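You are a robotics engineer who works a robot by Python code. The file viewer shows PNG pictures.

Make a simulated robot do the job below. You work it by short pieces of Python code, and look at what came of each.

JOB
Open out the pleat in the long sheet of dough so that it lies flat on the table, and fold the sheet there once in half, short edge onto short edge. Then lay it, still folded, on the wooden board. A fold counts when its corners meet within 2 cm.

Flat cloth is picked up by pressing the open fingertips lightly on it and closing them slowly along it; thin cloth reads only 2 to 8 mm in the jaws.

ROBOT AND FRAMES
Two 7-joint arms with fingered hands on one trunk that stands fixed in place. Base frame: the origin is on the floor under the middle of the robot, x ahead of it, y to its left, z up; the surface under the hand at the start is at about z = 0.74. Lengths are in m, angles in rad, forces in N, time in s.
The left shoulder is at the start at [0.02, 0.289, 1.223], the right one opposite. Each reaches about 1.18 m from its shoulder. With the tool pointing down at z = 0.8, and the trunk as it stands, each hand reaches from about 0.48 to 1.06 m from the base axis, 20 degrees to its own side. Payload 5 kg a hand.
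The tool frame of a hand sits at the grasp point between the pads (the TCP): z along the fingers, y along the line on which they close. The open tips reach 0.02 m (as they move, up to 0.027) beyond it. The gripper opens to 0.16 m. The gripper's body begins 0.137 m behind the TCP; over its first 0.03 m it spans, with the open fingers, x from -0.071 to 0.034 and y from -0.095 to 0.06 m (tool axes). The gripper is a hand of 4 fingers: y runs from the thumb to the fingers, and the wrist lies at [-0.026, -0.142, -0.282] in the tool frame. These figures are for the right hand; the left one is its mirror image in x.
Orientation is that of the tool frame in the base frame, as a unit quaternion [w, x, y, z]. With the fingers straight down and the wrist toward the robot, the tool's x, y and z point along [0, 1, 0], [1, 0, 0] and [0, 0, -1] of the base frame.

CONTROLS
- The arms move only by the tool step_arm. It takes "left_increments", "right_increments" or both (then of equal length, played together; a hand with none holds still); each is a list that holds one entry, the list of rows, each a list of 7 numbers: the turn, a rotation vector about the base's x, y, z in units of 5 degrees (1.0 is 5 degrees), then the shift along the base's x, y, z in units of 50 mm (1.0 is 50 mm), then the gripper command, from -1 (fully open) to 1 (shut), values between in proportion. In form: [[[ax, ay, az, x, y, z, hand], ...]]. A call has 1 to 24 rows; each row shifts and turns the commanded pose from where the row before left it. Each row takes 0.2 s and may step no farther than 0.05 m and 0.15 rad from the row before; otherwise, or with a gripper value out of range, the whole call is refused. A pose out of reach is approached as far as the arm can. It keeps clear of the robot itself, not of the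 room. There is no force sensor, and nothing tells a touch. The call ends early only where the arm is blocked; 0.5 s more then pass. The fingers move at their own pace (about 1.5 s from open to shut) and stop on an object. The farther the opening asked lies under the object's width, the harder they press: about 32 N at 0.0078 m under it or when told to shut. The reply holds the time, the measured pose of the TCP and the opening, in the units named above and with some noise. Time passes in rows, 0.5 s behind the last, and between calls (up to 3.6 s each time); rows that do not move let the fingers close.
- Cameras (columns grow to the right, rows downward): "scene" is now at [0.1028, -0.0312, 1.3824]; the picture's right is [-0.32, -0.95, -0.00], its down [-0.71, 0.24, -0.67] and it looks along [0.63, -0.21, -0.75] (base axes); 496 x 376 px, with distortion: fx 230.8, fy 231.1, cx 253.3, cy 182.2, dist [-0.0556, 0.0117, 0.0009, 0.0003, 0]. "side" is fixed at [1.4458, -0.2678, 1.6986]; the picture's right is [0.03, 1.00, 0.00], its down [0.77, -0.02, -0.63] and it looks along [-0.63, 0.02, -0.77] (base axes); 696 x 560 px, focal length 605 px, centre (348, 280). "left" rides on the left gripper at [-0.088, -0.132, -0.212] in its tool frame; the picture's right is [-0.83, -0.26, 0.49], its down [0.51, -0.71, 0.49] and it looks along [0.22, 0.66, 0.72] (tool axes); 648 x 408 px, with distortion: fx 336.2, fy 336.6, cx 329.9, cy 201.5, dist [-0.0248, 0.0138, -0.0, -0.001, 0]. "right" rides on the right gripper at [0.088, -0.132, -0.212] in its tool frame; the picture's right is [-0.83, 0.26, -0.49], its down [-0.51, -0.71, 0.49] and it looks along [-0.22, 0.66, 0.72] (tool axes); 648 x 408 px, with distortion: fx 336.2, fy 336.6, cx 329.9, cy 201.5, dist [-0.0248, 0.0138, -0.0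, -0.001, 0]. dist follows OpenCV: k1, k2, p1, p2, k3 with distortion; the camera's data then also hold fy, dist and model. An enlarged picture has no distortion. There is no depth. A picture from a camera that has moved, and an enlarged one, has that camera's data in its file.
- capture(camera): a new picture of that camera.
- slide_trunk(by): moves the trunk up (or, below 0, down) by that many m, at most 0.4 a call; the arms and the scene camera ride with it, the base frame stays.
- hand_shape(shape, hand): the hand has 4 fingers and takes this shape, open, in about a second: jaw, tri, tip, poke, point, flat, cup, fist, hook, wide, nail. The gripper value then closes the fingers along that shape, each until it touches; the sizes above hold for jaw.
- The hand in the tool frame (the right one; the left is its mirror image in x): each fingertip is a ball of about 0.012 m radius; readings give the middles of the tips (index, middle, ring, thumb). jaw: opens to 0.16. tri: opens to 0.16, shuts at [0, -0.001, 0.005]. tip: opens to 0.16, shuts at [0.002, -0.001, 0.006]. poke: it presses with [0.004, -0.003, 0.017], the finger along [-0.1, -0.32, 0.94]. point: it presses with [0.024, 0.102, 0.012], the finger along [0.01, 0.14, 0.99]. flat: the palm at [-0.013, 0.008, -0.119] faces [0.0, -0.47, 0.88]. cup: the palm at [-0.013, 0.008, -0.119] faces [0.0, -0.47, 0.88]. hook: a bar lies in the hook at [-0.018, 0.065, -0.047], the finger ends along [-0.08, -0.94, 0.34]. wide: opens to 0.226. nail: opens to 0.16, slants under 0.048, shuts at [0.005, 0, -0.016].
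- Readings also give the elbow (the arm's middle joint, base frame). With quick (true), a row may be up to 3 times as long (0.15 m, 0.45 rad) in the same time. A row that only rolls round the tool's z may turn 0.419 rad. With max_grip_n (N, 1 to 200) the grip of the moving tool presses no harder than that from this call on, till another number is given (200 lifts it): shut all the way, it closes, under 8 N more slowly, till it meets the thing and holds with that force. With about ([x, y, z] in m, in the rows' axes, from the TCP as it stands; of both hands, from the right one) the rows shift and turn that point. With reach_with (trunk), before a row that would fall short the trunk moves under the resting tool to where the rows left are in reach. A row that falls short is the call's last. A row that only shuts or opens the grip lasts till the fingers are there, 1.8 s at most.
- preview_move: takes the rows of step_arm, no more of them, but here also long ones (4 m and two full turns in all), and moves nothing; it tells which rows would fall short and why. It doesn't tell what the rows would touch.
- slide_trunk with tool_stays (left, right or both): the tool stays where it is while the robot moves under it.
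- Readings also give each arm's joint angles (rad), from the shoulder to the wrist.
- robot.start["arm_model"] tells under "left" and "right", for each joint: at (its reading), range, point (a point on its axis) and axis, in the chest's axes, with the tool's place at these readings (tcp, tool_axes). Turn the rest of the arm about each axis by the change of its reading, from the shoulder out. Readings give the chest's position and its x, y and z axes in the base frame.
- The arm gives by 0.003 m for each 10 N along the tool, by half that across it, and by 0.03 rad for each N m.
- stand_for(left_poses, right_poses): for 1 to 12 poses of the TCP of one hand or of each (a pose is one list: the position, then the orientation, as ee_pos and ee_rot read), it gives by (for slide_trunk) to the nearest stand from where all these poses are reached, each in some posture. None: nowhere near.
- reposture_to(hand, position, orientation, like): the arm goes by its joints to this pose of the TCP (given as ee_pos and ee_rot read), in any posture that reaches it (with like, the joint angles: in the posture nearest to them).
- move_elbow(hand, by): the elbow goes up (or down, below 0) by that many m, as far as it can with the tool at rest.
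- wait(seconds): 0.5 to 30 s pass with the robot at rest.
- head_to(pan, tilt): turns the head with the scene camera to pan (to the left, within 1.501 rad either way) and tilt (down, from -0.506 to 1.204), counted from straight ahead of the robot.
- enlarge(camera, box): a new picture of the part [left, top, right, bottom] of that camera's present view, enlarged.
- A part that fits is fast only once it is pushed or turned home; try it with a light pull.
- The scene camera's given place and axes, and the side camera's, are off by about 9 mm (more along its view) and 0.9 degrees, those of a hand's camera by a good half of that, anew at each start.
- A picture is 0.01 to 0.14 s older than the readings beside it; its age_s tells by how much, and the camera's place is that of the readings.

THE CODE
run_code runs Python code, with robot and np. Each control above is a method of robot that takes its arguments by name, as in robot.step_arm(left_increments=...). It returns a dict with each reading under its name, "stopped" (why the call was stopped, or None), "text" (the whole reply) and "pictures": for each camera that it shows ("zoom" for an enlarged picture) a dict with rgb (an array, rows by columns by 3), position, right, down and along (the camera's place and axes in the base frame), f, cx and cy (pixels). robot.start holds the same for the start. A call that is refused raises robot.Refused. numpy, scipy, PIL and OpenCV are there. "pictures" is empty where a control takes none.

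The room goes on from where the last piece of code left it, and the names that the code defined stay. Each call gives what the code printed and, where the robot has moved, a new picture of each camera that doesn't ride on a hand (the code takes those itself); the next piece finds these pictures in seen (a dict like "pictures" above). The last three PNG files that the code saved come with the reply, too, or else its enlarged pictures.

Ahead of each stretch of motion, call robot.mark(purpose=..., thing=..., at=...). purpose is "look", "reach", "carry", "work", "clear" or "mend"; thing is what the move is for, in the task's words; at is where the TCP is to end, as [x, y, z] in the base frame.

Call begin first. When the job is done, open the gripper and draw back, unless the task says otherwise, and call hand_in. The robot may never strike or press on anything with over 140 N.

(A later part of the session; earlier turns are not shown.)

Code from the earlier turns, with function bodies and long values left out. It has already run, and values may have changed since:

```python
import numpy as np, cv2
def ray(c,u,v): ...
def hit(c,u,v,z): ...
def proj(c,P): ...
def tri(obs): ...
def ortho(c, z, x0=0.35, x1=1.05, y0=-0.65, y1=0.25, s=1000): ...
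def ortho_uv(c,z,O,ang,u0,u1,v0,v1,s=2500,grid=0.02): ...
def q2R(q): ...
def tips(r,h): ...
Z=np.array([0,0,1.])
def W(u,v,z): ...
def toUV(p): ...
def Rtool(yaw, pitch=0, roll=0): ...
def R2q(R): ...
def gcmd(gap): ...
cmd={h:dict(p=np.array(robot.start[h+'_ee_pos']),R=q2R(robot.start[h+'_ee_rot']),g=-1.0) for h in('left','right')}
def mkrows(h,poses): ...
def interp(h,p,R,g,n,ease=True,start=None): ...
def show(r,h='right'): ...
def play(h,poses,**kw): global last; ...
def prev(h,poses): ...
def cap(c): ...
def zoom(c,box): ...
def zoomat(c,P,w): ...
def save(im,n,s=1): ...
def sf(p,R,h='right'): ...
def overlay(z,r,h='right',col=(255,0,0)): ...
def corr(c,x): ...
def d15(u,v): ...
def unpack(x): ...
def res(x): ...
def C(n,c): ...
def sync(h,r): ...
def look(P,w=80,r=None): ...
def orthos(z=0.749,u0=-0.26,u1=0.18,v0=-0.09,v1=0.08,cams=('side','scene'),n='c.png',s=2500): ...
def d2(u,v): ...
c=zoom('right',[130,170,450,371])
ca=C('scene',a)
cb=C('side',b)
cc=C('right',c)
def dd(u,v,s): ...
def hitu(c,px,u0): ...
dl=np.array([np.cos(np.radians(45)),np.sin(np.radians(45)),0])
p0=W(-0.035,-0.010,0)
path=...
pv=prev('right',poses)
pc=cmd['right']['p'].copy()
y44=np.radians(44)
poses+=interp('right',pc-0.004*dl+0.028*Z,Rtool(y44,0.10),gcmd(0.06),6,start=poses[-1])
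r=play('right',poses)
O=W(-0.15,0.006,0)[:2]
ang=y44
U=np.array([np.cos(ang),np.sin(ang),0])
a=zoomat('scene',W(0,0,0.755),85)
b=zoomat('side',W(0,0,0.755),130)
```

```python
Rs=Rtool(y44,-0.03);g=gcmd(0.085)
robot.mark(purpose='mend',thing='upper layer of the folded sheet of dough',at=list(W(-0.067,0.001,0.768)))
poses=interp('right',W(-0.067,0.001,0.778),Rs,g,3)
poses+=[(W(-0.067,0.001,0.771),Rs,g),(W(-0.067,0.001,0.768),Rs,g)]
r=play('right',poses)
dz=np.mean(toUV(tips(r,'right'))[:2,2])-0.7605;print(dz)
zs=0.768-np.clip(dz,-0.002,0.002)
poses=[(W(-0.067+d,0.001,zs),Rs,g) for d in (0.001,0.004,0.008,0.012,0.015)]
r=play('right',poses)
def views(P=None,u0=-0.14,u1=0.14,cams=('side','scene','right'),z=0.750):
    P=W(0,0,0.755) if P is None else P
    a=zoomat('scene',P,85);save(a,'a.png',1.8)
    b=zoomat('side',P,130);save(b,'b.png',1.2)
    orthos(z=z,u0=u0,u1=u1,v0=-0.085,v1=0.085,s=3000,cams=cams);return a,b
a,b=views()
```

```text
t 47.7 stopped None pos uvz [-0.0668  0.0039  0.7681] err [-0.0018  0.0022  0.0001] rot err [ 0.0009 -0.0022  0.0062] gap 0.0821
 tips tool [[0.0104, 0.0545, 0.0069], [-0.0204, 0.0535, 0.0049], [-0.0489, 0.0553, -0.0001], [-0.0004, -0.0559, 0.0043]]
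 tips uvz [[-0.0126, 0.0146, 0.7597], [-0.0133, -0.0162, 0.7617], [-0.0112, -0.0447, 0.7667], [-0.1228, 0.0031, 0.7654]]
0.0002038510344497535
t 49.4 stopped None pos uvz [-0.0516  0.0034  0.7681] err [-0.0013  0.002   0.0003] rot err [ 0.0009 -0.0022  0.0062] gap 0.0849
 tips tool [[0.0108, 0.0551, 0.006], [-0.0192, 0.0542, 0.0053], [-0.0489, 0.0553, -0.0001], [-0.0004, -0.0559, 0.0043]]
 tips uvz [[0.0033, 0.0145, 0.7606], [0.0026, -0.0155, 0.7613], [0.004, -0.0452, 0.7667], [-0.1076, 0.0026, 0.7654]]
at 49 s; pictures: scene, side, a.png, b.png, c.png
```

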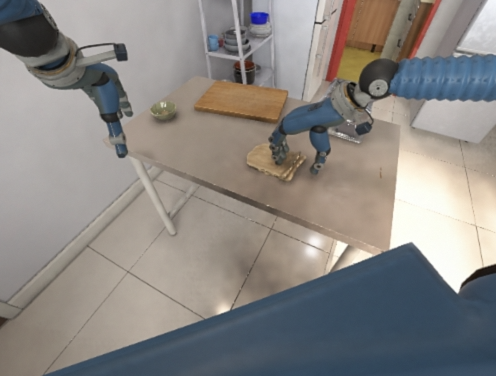

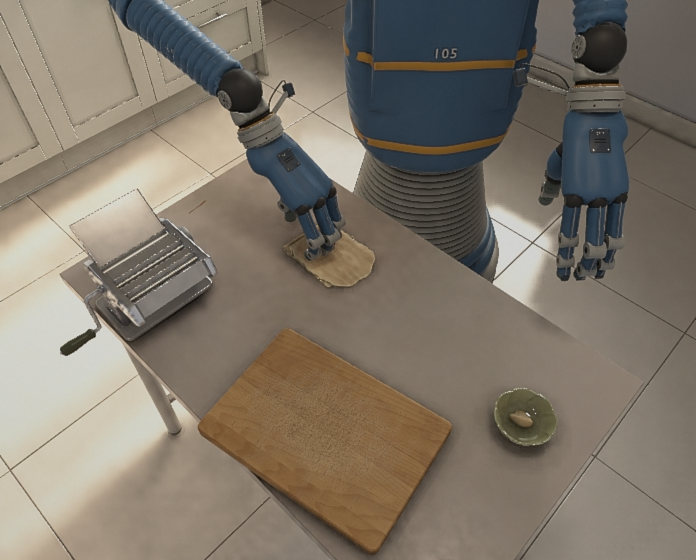

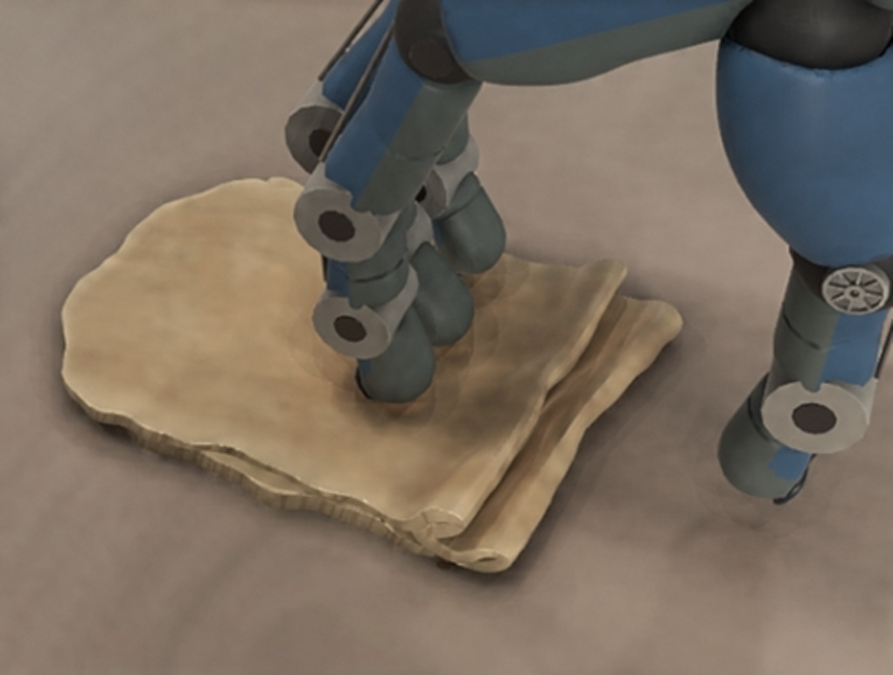

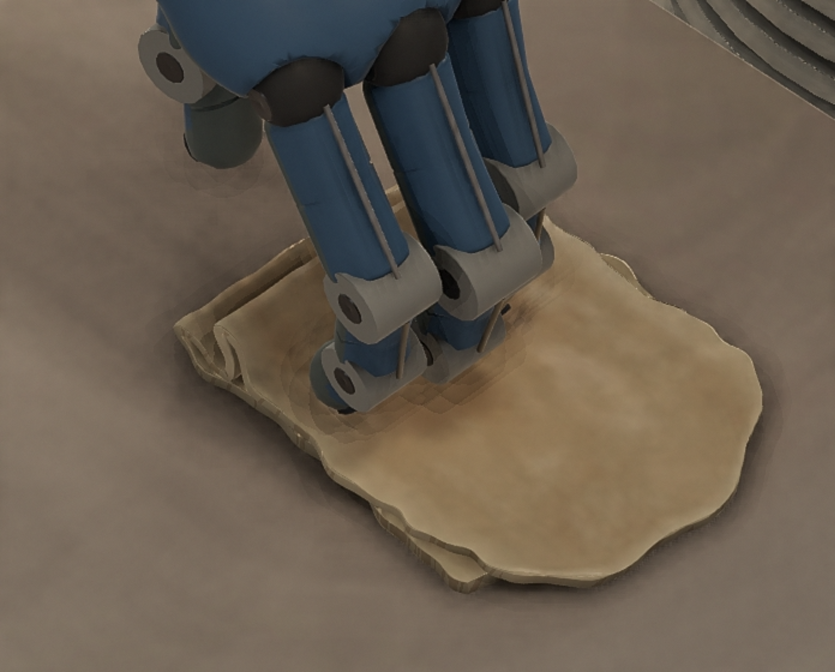

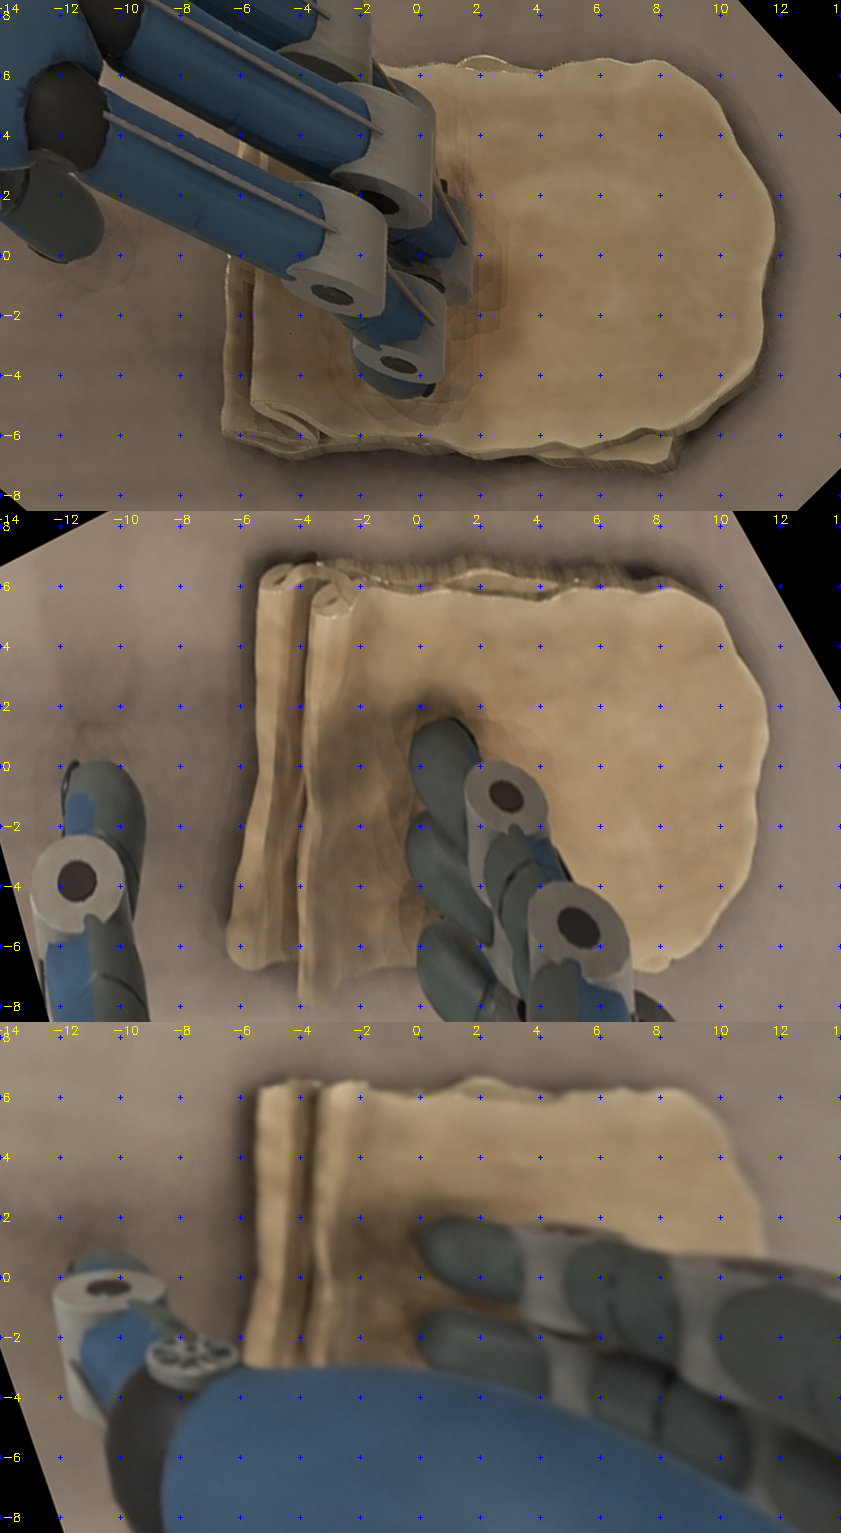

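```python
Rp=Rtool(y44,0.005);g=gcmd(0.034)
robot.mark(purpose='mend',thing='rounded end of the sheet of dough',at=list(W(0.092,0.001,0.759)))
poses=[(W(-0.052,0.001,0.778),Rs,gcmd(0.085)),(W(-0.046,0.001,0.794),Rs,gcmd(0.08)),(W(-0.02,0.001,0.803),Rs,gcmd(0.068)),(W(0.02,0.001,0.803),Rp,gcmd(0.052)),(W(0.06,0.001,0.797),Rp,gcmd(0.04)),(W(0.085,0.001,0.786),Rp,g),(W(0.092,0.001,0.774),Rp,g),(W(0.092,0.001,0.765),Rp,g),(W(0.092,0.001,0.7595),Rp,g)]
r=play('right',poses)
a,b=views(W(0.06,0,0.755),u0=-0.1,u1=0.18)
```

```text
t 51.8 stopped None pos uvz [0.0954 0.0049 0.7651] err [-0.0002  0.0052  0.0056] rot err [-0.0006  0.0002  0.0036] gap 0.0339
 tips tool [[0.0106, 0.0285, 0.0057], [-0.0191, 0.0289, 0.006], [-0.0482, 0.0297, 0.0001], [0.0003, -0.0267, 0.0028]]
 tips uvz [[0.1239, 0.0156, 0.7595], [0.1244, -0.0141, 0.7592], [0.1253, -0.0432, 0.7651], [0.0687, 0.0051, 0.7622]]
at 52 s; pictures: scene, side, a.png, b.png, c.png
```

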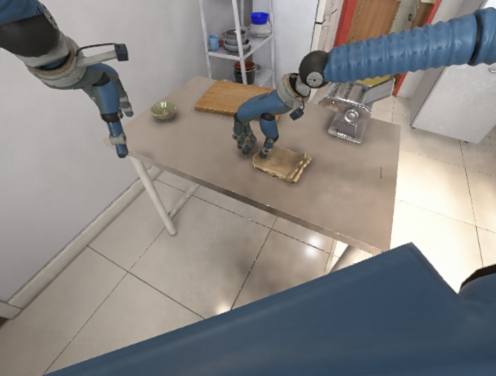

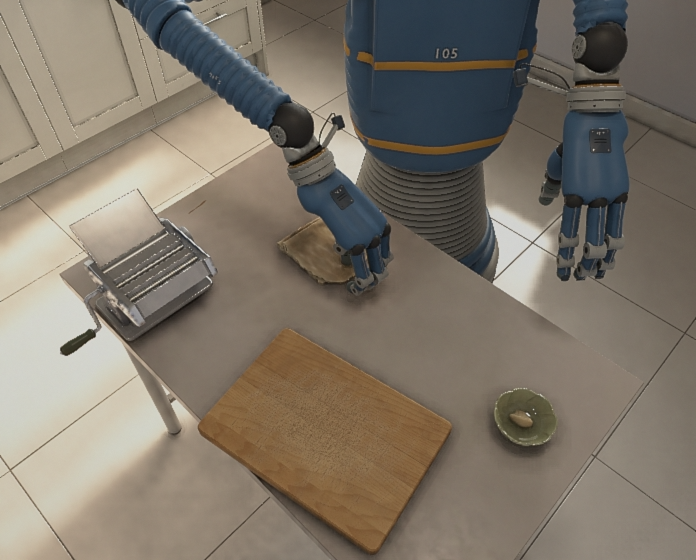

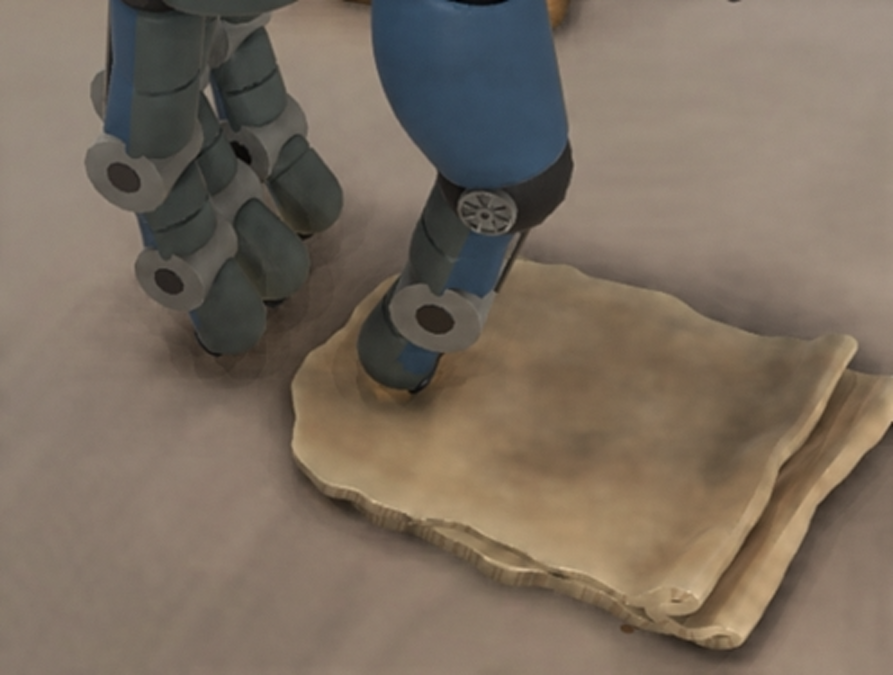

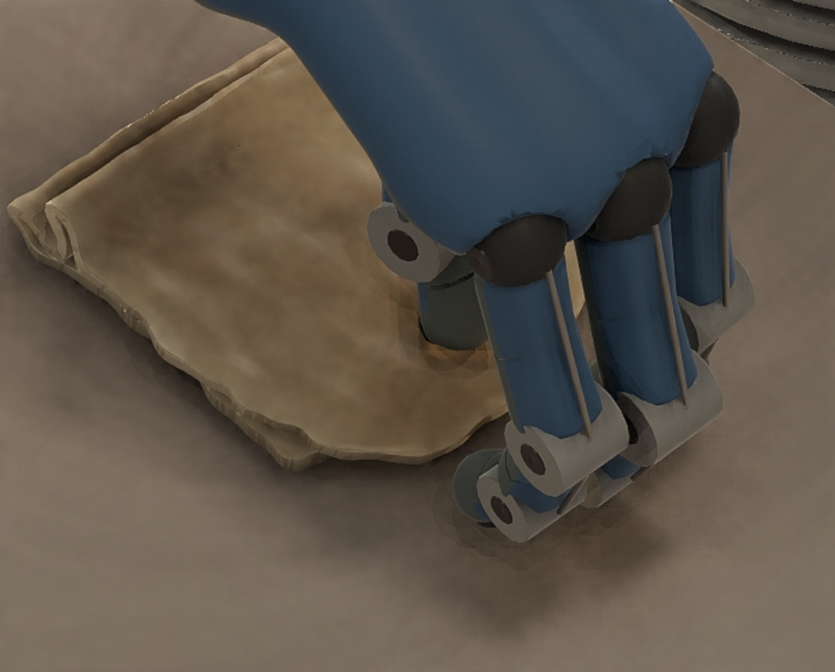

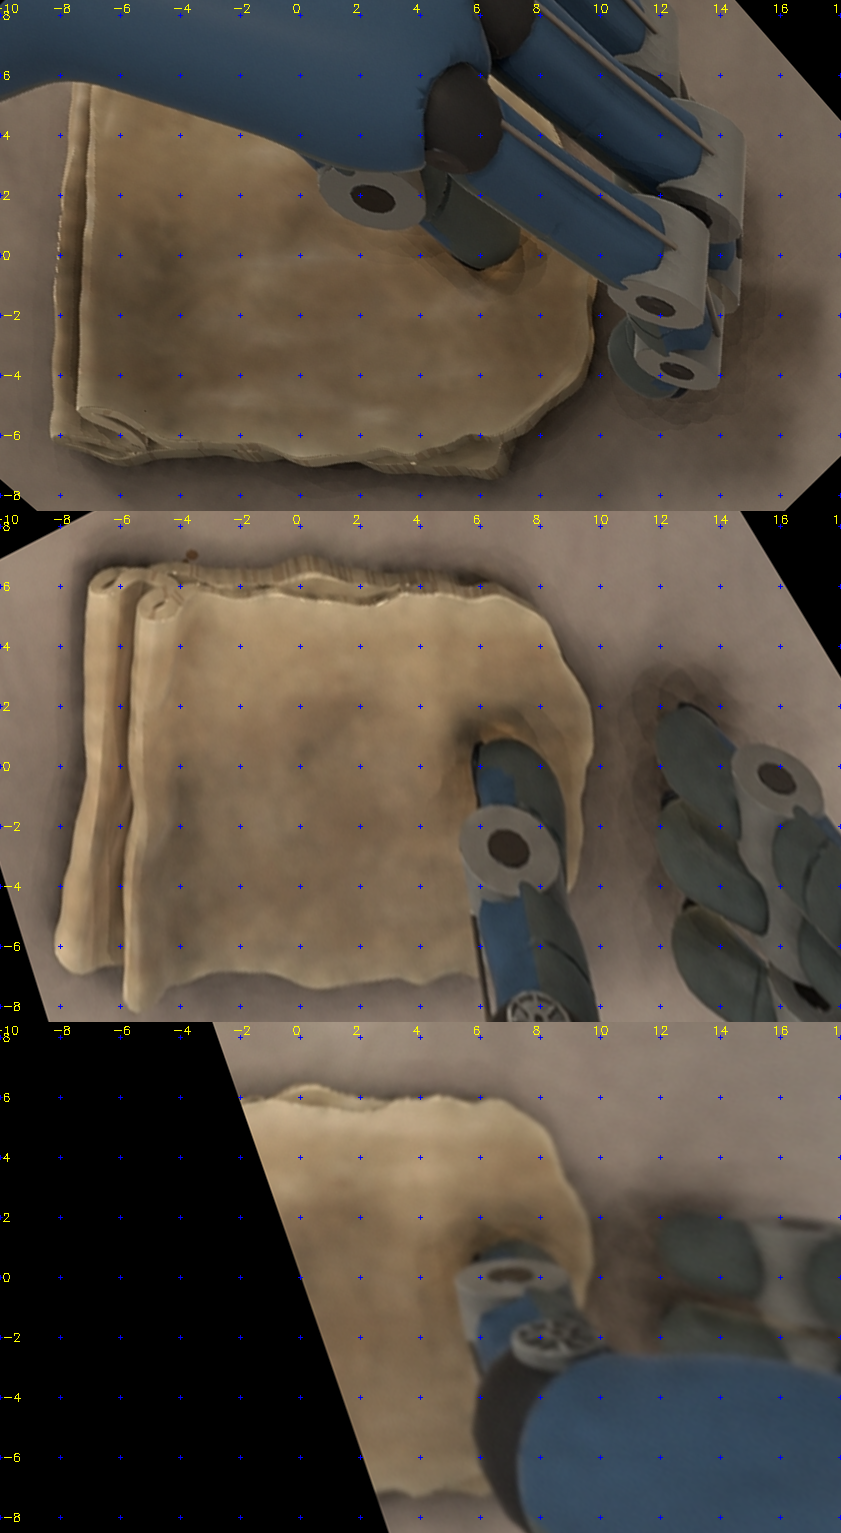

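```python
Rp=Rtool(y44,-0.065)
robot.mark(purpose='mend',thing='rounded end of the sheet of dough',at=list(W(0.071,-0.003,0.761)))
poses=[(W(0.092,0.001,0.768),Rtool(y44,0.0),g),(W(0.089,0.0,0.776),Rtool(y44,-0.02),g),(W(0.078,-0.002,0.777),Rtool(y44,-0.05),g),(W(0.071,-0.003,0.773),Rp,g),(W(0.071,-0.003,0.766),Rp,g),(W(0.071,-0.003,0.7615),Rp,g)]
r=play('right',poses)
a,b=views(W(0.06,0,0.755),u0=-0.1,u1=0.18)
```

```text
t 54.0 stopped None pos uvz [0.0713 0.0001 0.7634] err [-0.0019  0.0024  0.0019] rot err [-0.0061  0.0012  0.0037] gap 0.0355
 tips tool [[0.0106, 0.0285, 0.0057], [-0.0191, 0.0289, 0.006], [-0.0482, 0.0297, 0.0001], [-0.0006, -0.0315, 0.0052]]
 tips uvz [[0.0993, 0.0107, 0.7557], [0.0998, -0.019, 0.7555], [0.1011, -0.048, 0.7614], [0.0395, -0.0007, 0.7604]]
at 54 s; pictures: scene, side, a.png, b.png, c.png
```

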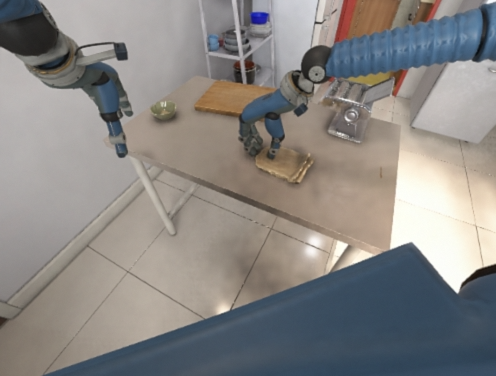

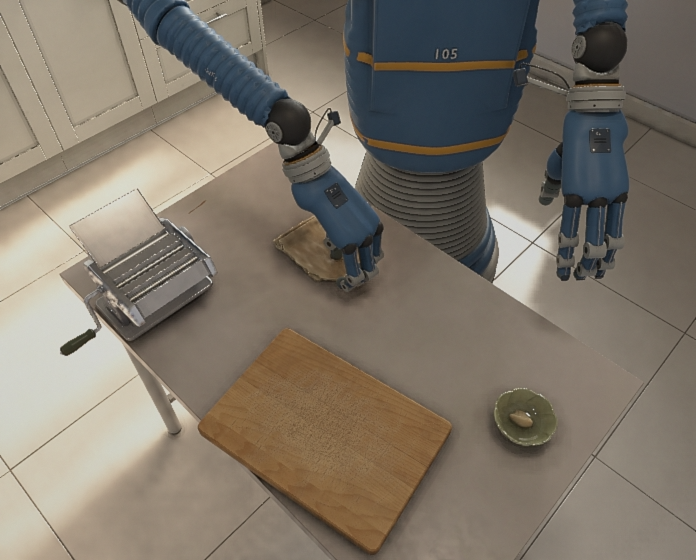

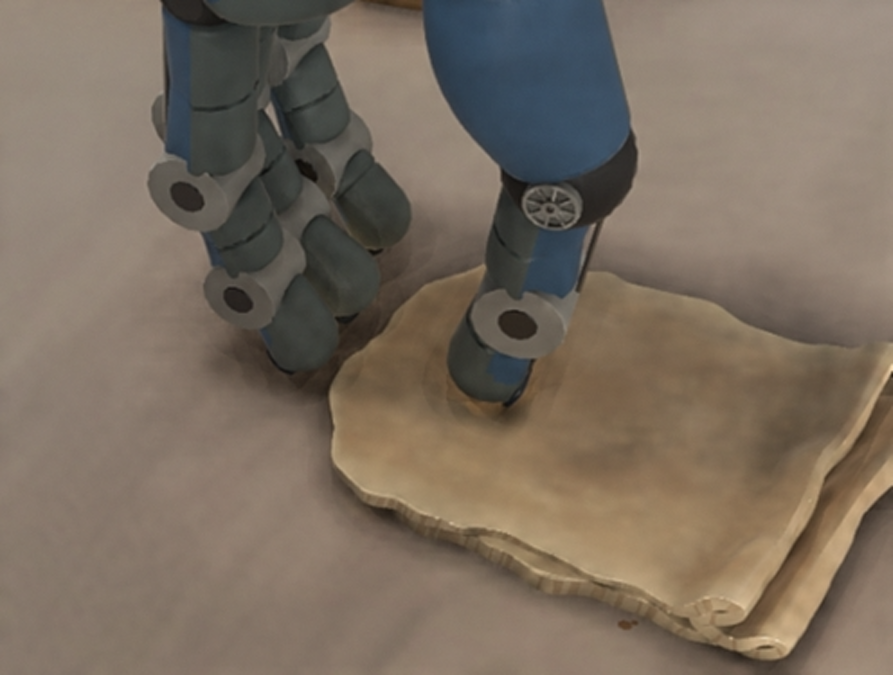

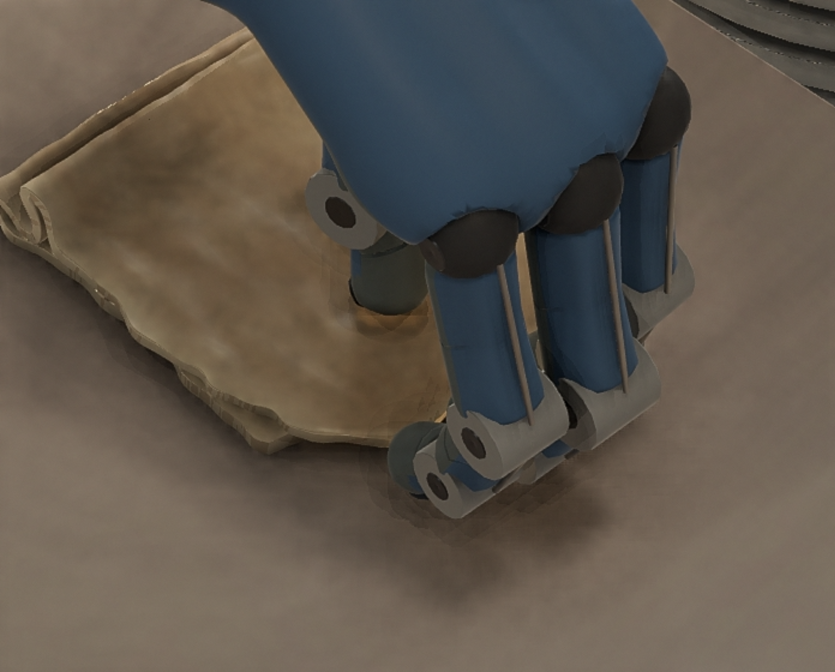

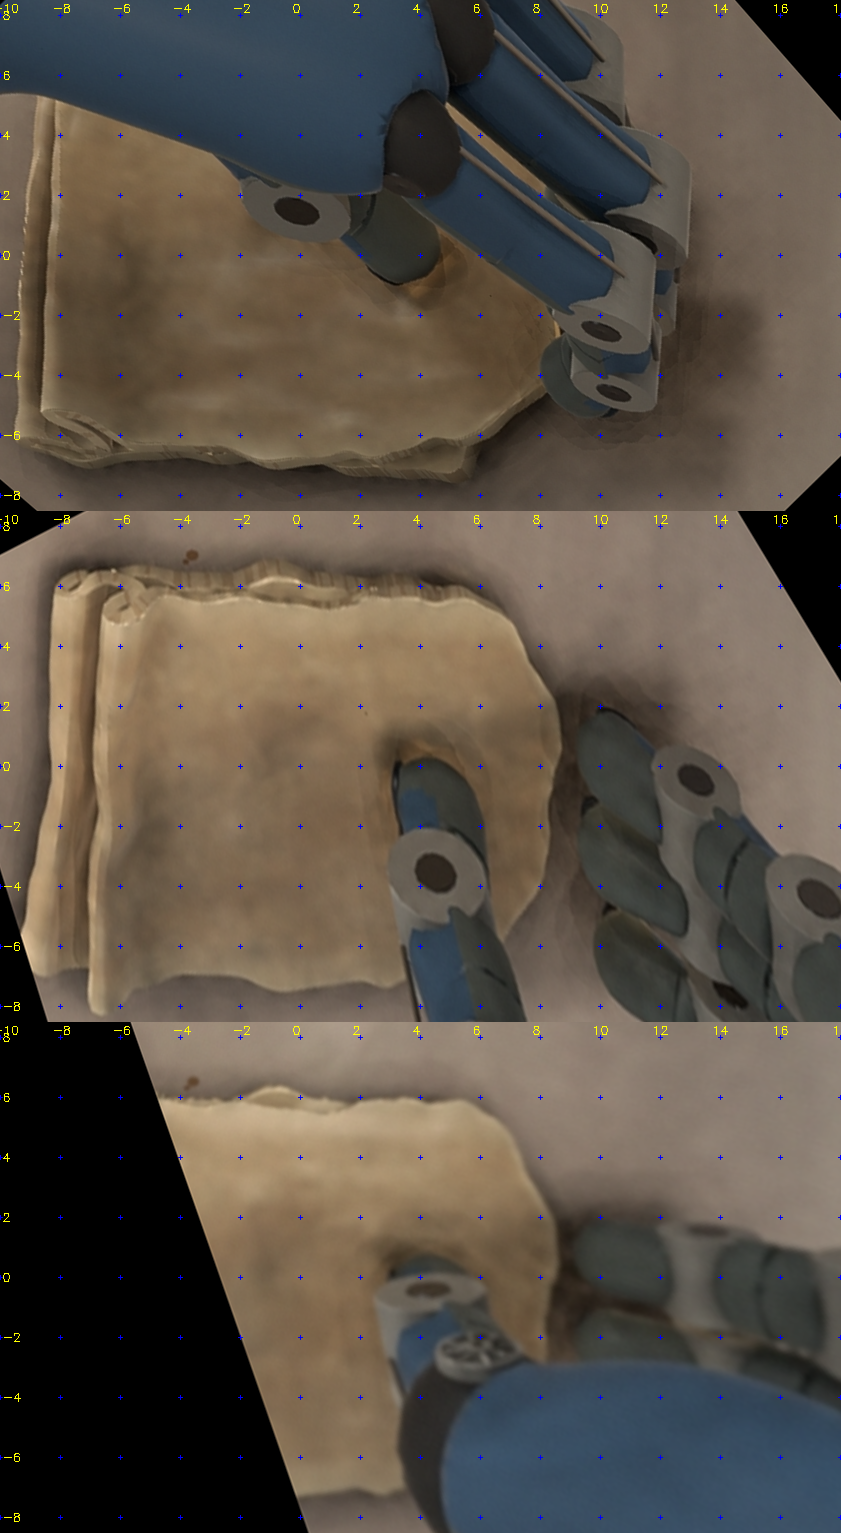

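```python
poses=[(W(0.071,-0.003,0.760),Rp,g)]
poses+=interp('right',W(0.071,-0.003,0.7595),Rtool(y44,-0.15),1.0,7,ease=False,start=poses[-1])
poses+=[poses[-1]]*2
r=play('right',poses,max_grip_n=30)
a=zoomat('scene',W(0.06,0.0,0.76),55);save(a,'a.png',1.8)
b=zoomat('side',W(0.04,0,0.755),110);save(b,'b.png',1.2)
c=zoom('right',[200,190,420,329]);save(c,'c.png',1.3)
```

```text
t 56.6 stopped None pos uvz [ 0.0718 -0.0009  0.7607] err [-0.0009  0.002   0.0012] rot err [-0.0036  0.0015  0.0077] gap 0.0057
 tips tool [[0.0109, 0.0105, 0.0041], [-0.0186, 0.0076, 0.0041], [-0.0477, 0.0073, 0.001], [0.0008, -0.0151, 0.0028]]
 tips uvz [[0.0814, 0.01, 0.755], [0.0788, -0.0195, 0.7555], [0.0792, -0.0486, 0.7587], [0.0564, -0.0002, 0.7602]]
at 57 s; pictures: scene, side, a.png, b.png, c.png
```

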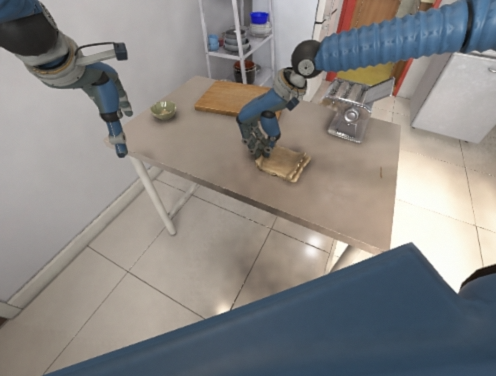

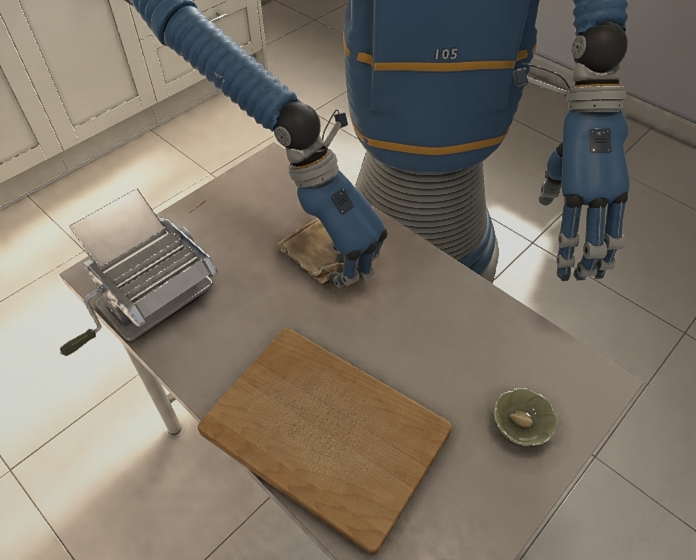

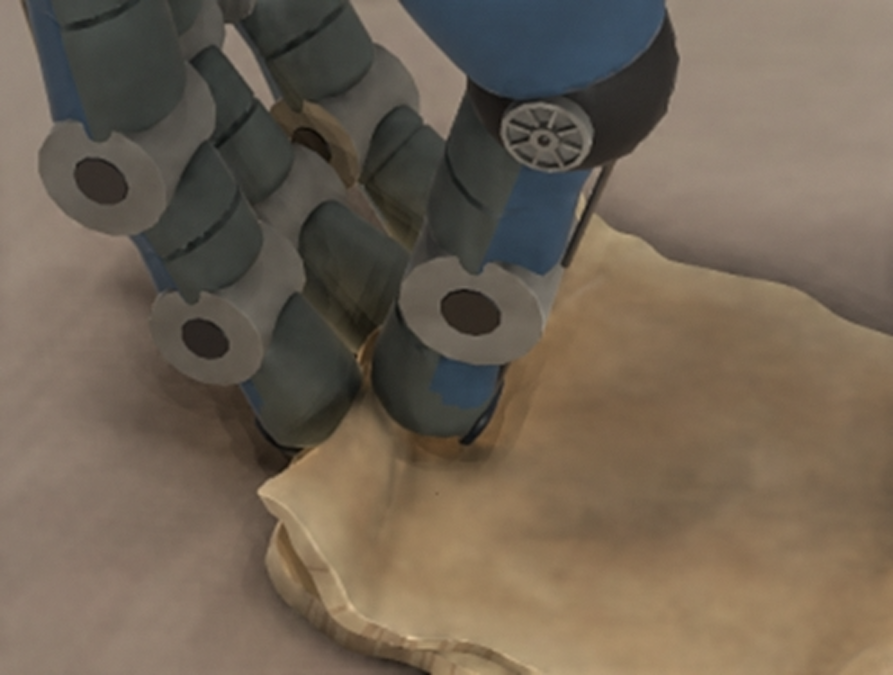

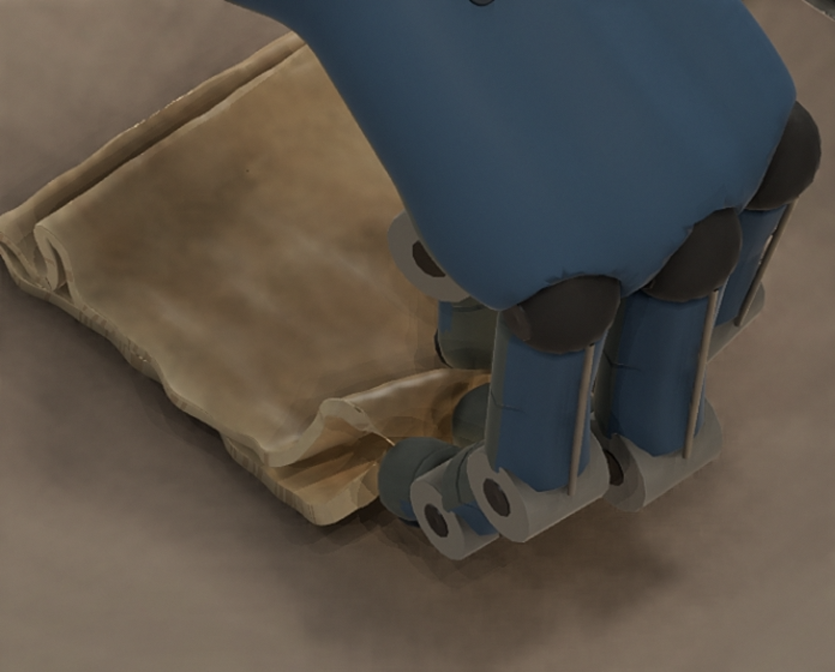

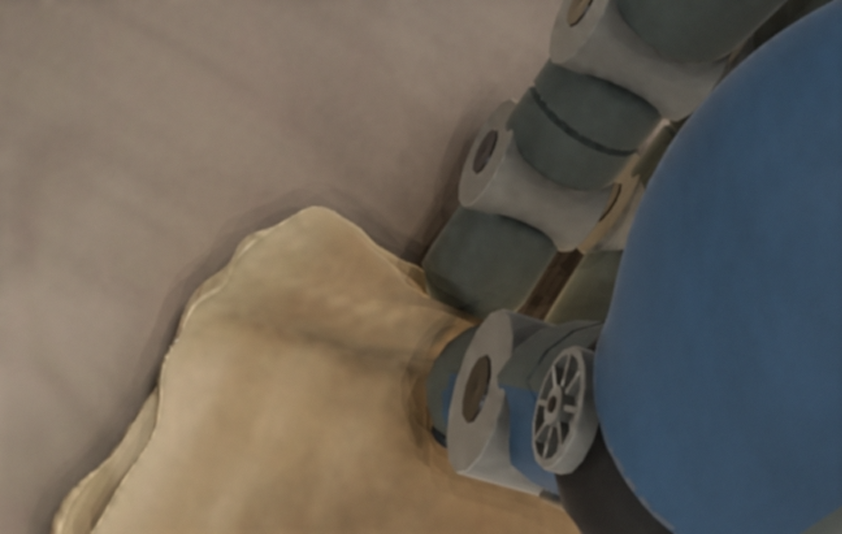

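```python
robot.mark(purpose='mend',thing='upper half of the sheet of dough',at=list(W(-0.15,-0.004,0.915)))
Rp=Rtool(y44,-0.15)
poses=[(W(0.071,-0.003,z),Rp,1.0) for z in (0.7605,0.762,0.7635,0.766,0.770)]
poses+=[(W(0.069,-0.003,0.778),Rp,1.0),(W(0.065,-0.003,0.788),Rp,1.0),(W(0.059,-0.003,0.80),Rp,1.0)]
r=play('right',poses)
a=zoomat('scene',W(0.03,0.0,0.77),80);save(a,'a.png',1.8)
b=zoomat('side',W(0.02,0,0.765),130);save(b,'b.png',1.2)
c=zoom('right',[170,190,450,366]);save(c,'c.png',1.3)
```

```text
t 58.8 stopped None pos uvz [ 0.0584 -0.0008  0.7987] err [-0.002   0.0012 -0.0013] rot err [-0.0005 -0.0019  0.0085] gap 0.0
 tips tool [[0.0102, 0.008, 0.008], [-0.0187, 0.005, 0.0064], [-0.048, 0.005, 0.0011], [0.0004, -0.0164, 0.0044]]
 tips uvz [[0.065, 0.0094, 0.7896], [0.0625, -0.0195, 0.7917], [0.0636, -0.0488, 0.797], [0.0415, -0.0006, 0.7968]]
at 59 s; pictures: scene, side, a.png, b.png, c.png
```

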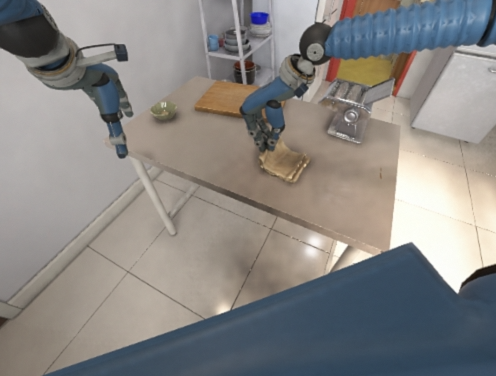

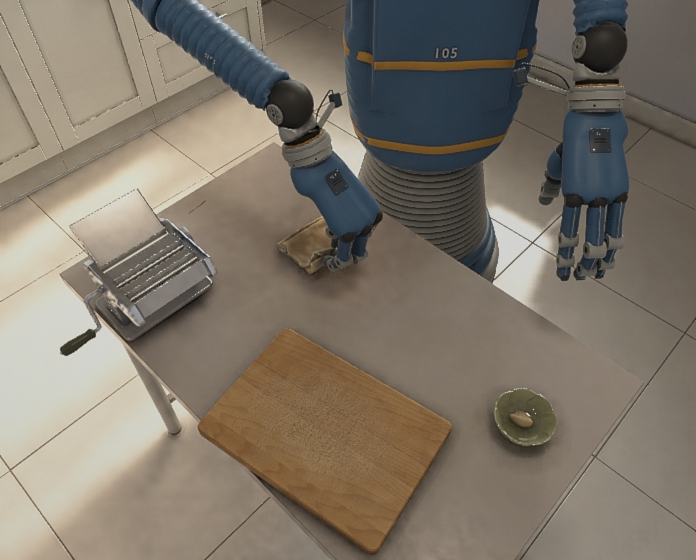

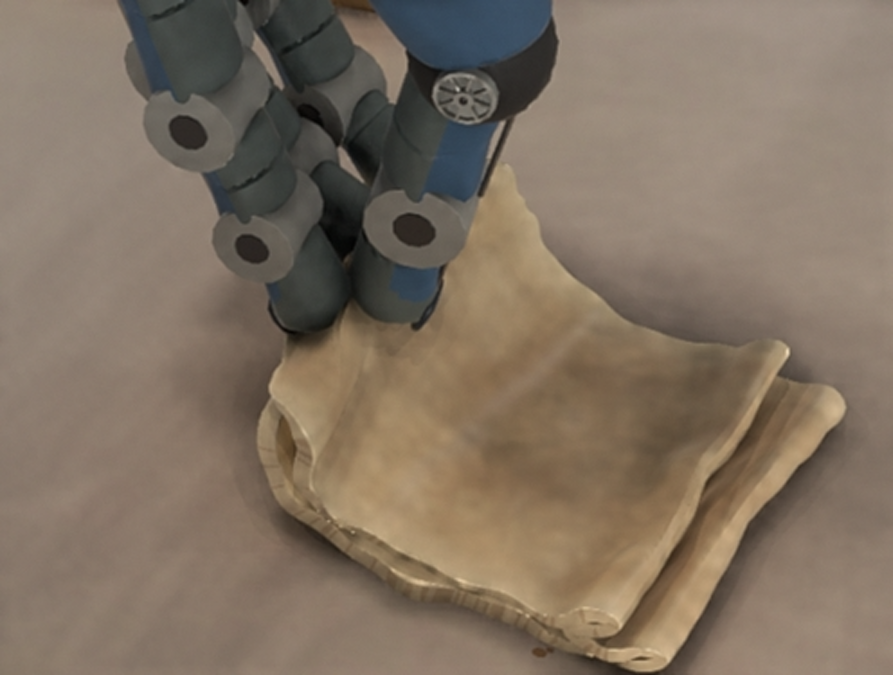

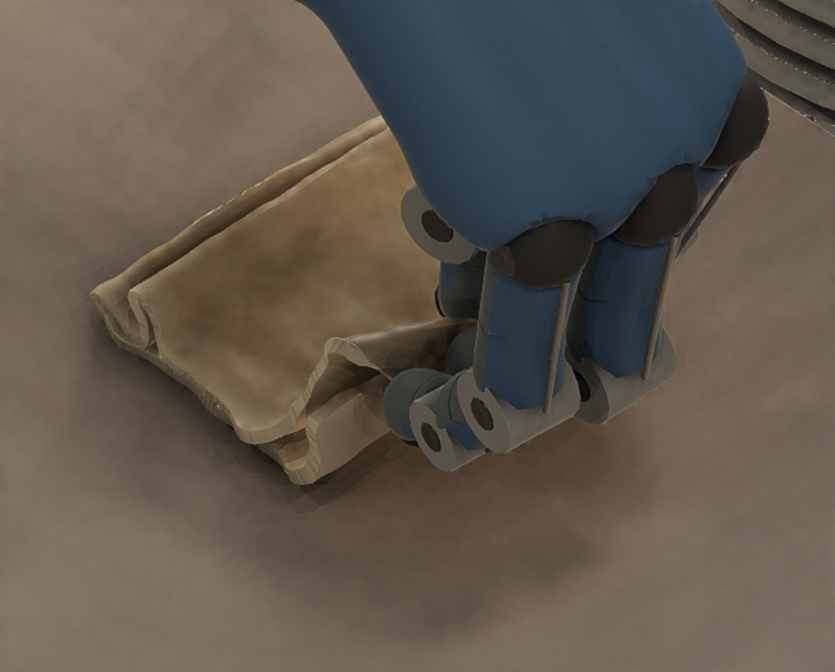

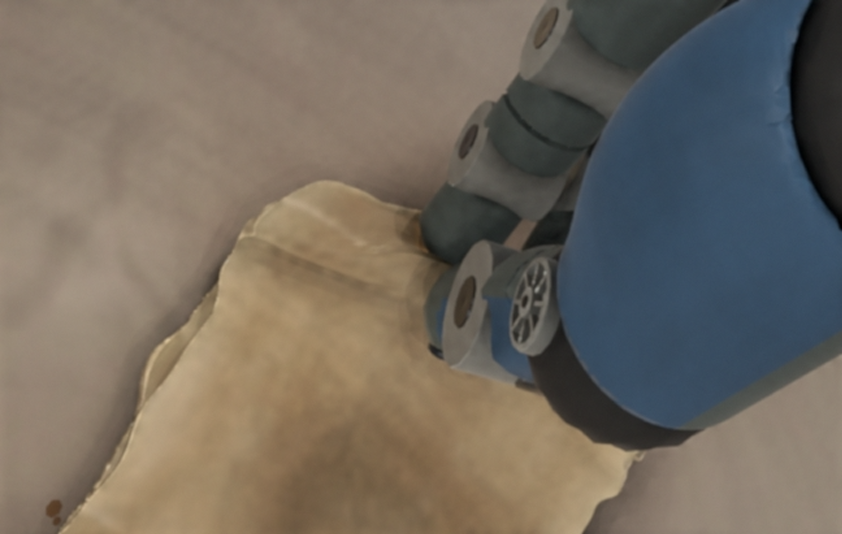

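```python
pc=cmd['right']['p'].copy()
r=play('right',[(pc,Rp,1.0)]*3,max_grip_n=2)
a=zoomat('scene',W(0.04,0.0,0.775),60);save(a,'a.png',1.8)
b=zoomat('side',W(0.04,-0.01,0.77),100);save(b,'b.png',1.2)
c=zoom('right',[200,210,400,336]);save(c,'c.png',1.3)
```

```text
t 60.0 stopped None pos uvz [ 0.0585 -0.0007  0.7989] err [-0.002   0.0014 -0.0011] rot err [-0.0017  0.0007  0.0076] gap 0.0
 tips tool [[0.0102, 0.008, 0.008], [-0.0187, 0.005, 0.0064], [-0.048, 0.005, 0.0011], [0.0001, -0.0168, 0.0044]]
 tips uvz [[0.0652, 0.0096, 0.7898], [0.0626, -0.0193, 0.7918], [0.0637, -0.0486, 0.7971], [0.0413, -0.0007, 0.7971]]
at 60 s; pictures: scene, side, a.png, b.png, c.png
```

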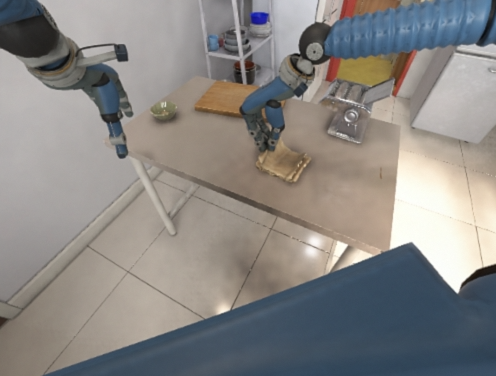

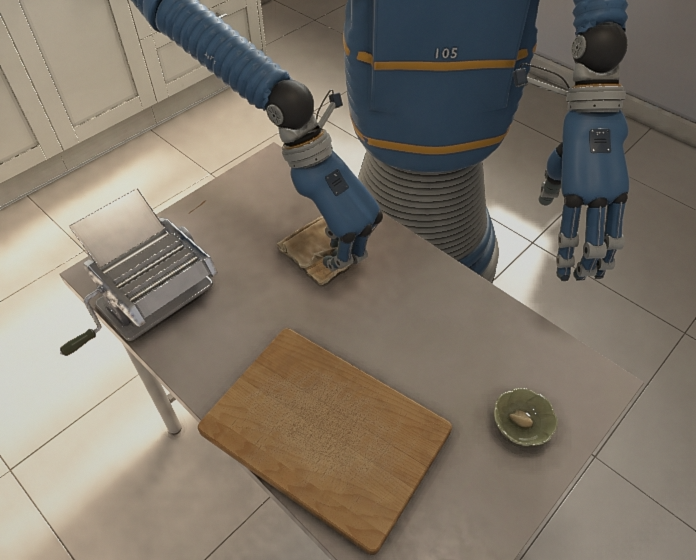

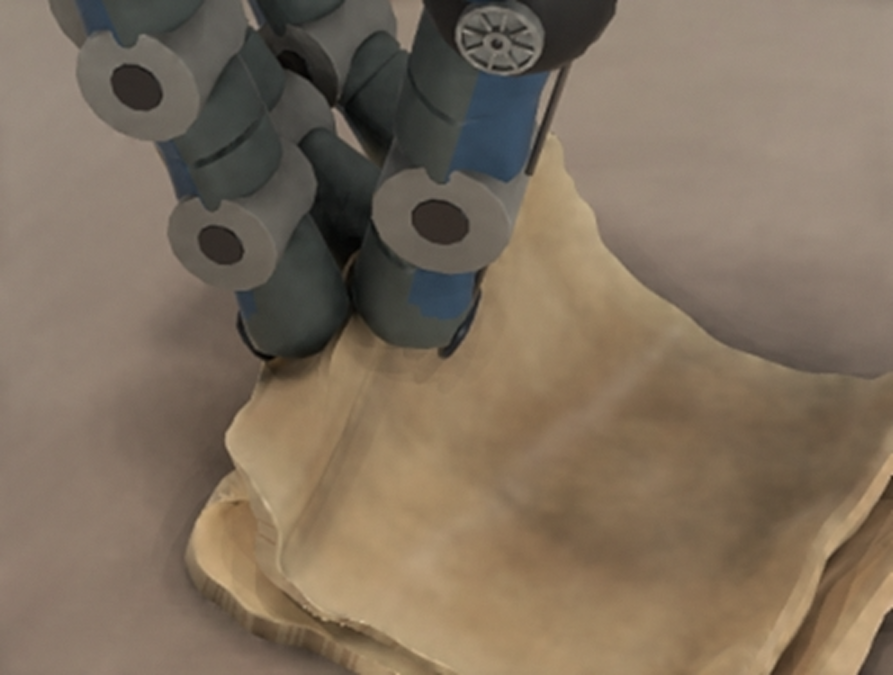

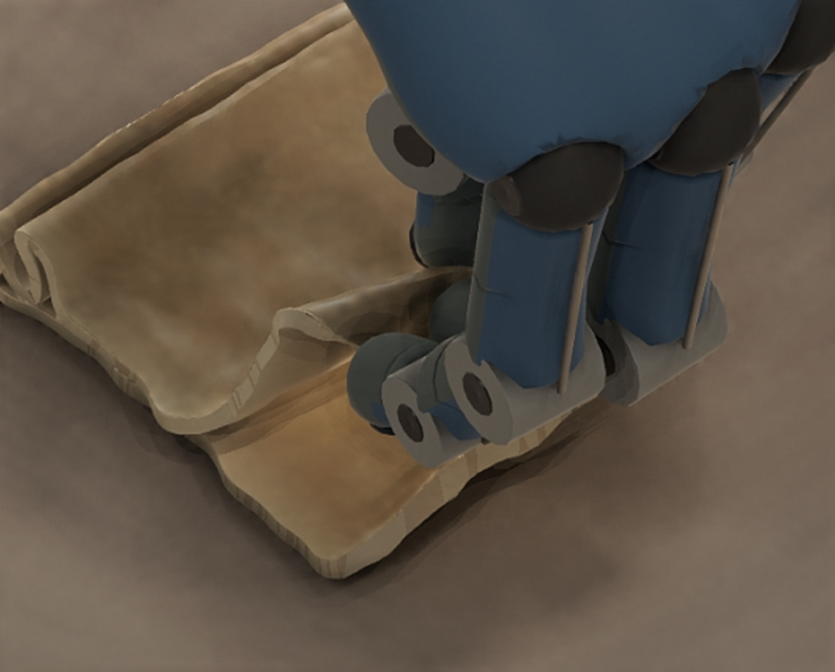

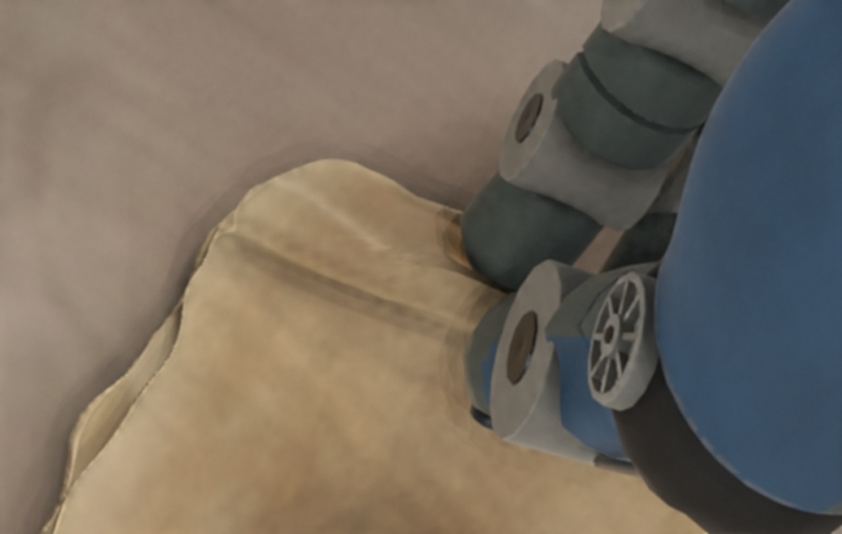

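```python
path=[(0.058,0.802,-0.15),(0.051,0.815,-0.13),(0.040,0.832,-0.10),(0.024,0.851,-0.06),(0.004,0.870,-0.02),(-0.018,0.888,0.03),(-0.040,0.904,0.08),(-0.061,0.918,0.13),(-0.080,0.930,0.18),(-0.097,0.940,0.22),(-0.111,0.948,0.26),(-0.121,0.953,0.29),(-0.126,0.955,0.30)]
poses=[(W(u,-0.003,z),Rtool(y44,pt),1.0) for u,z,pt in path]
pv=prev('right',poses)
if 'every row is in reach' in pv['text']:
    robot.mark(purpose='mend',thing='upper half of the sheet of dough',at=list(poses[-1][0]))
    r=play('right',poses,max_grip_n=25)
    a=zoomat('scene',W(-0.04,0.0,0.84),140);save(a,'a.png',1.9)
    b=zoomat('side',W(-0.04,-0.01,0.83),200);save(b,'b.png',1.3)
    orthos(z=0.748,u0=-0.14,u1=0.14,v0=-0.085,v1=0.085,s=3000,cams=('side','scene'))
```

```text
every row is in reach
right fingertips at the last pose, as now bent (base frame): [[0.494, -0.371, 0.949], [0.513, -0.393, 0.95], [0.532, -0.415, 0.955], [0.484, -0.394, 0.944]]
t 63.3 stopped None pos uvz [-0.1242 -0.0009  0.9547] err [-0.0002  0.0028 -0.0003] rot err [-0.0008 -0.0035  0.0027] gap 0.0
 tips tool [[0.0115, 0.0032, 0.0058], [-0.0206, 0.0029, 0.0062], [-0.048, 0.005, 0.0011], [0.001, -0.0166, 0.0055]]
 tips uvz [[-0.1195, 0.0106, 0.9501], [-0.1195, -0.0215, 0.9497], [-0.119, -0.0489, 0.9553], [-0.1384, 0.0, 0.9445]]
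at 63 s; pictures: scene, side, a.png, b.png, c.png
```

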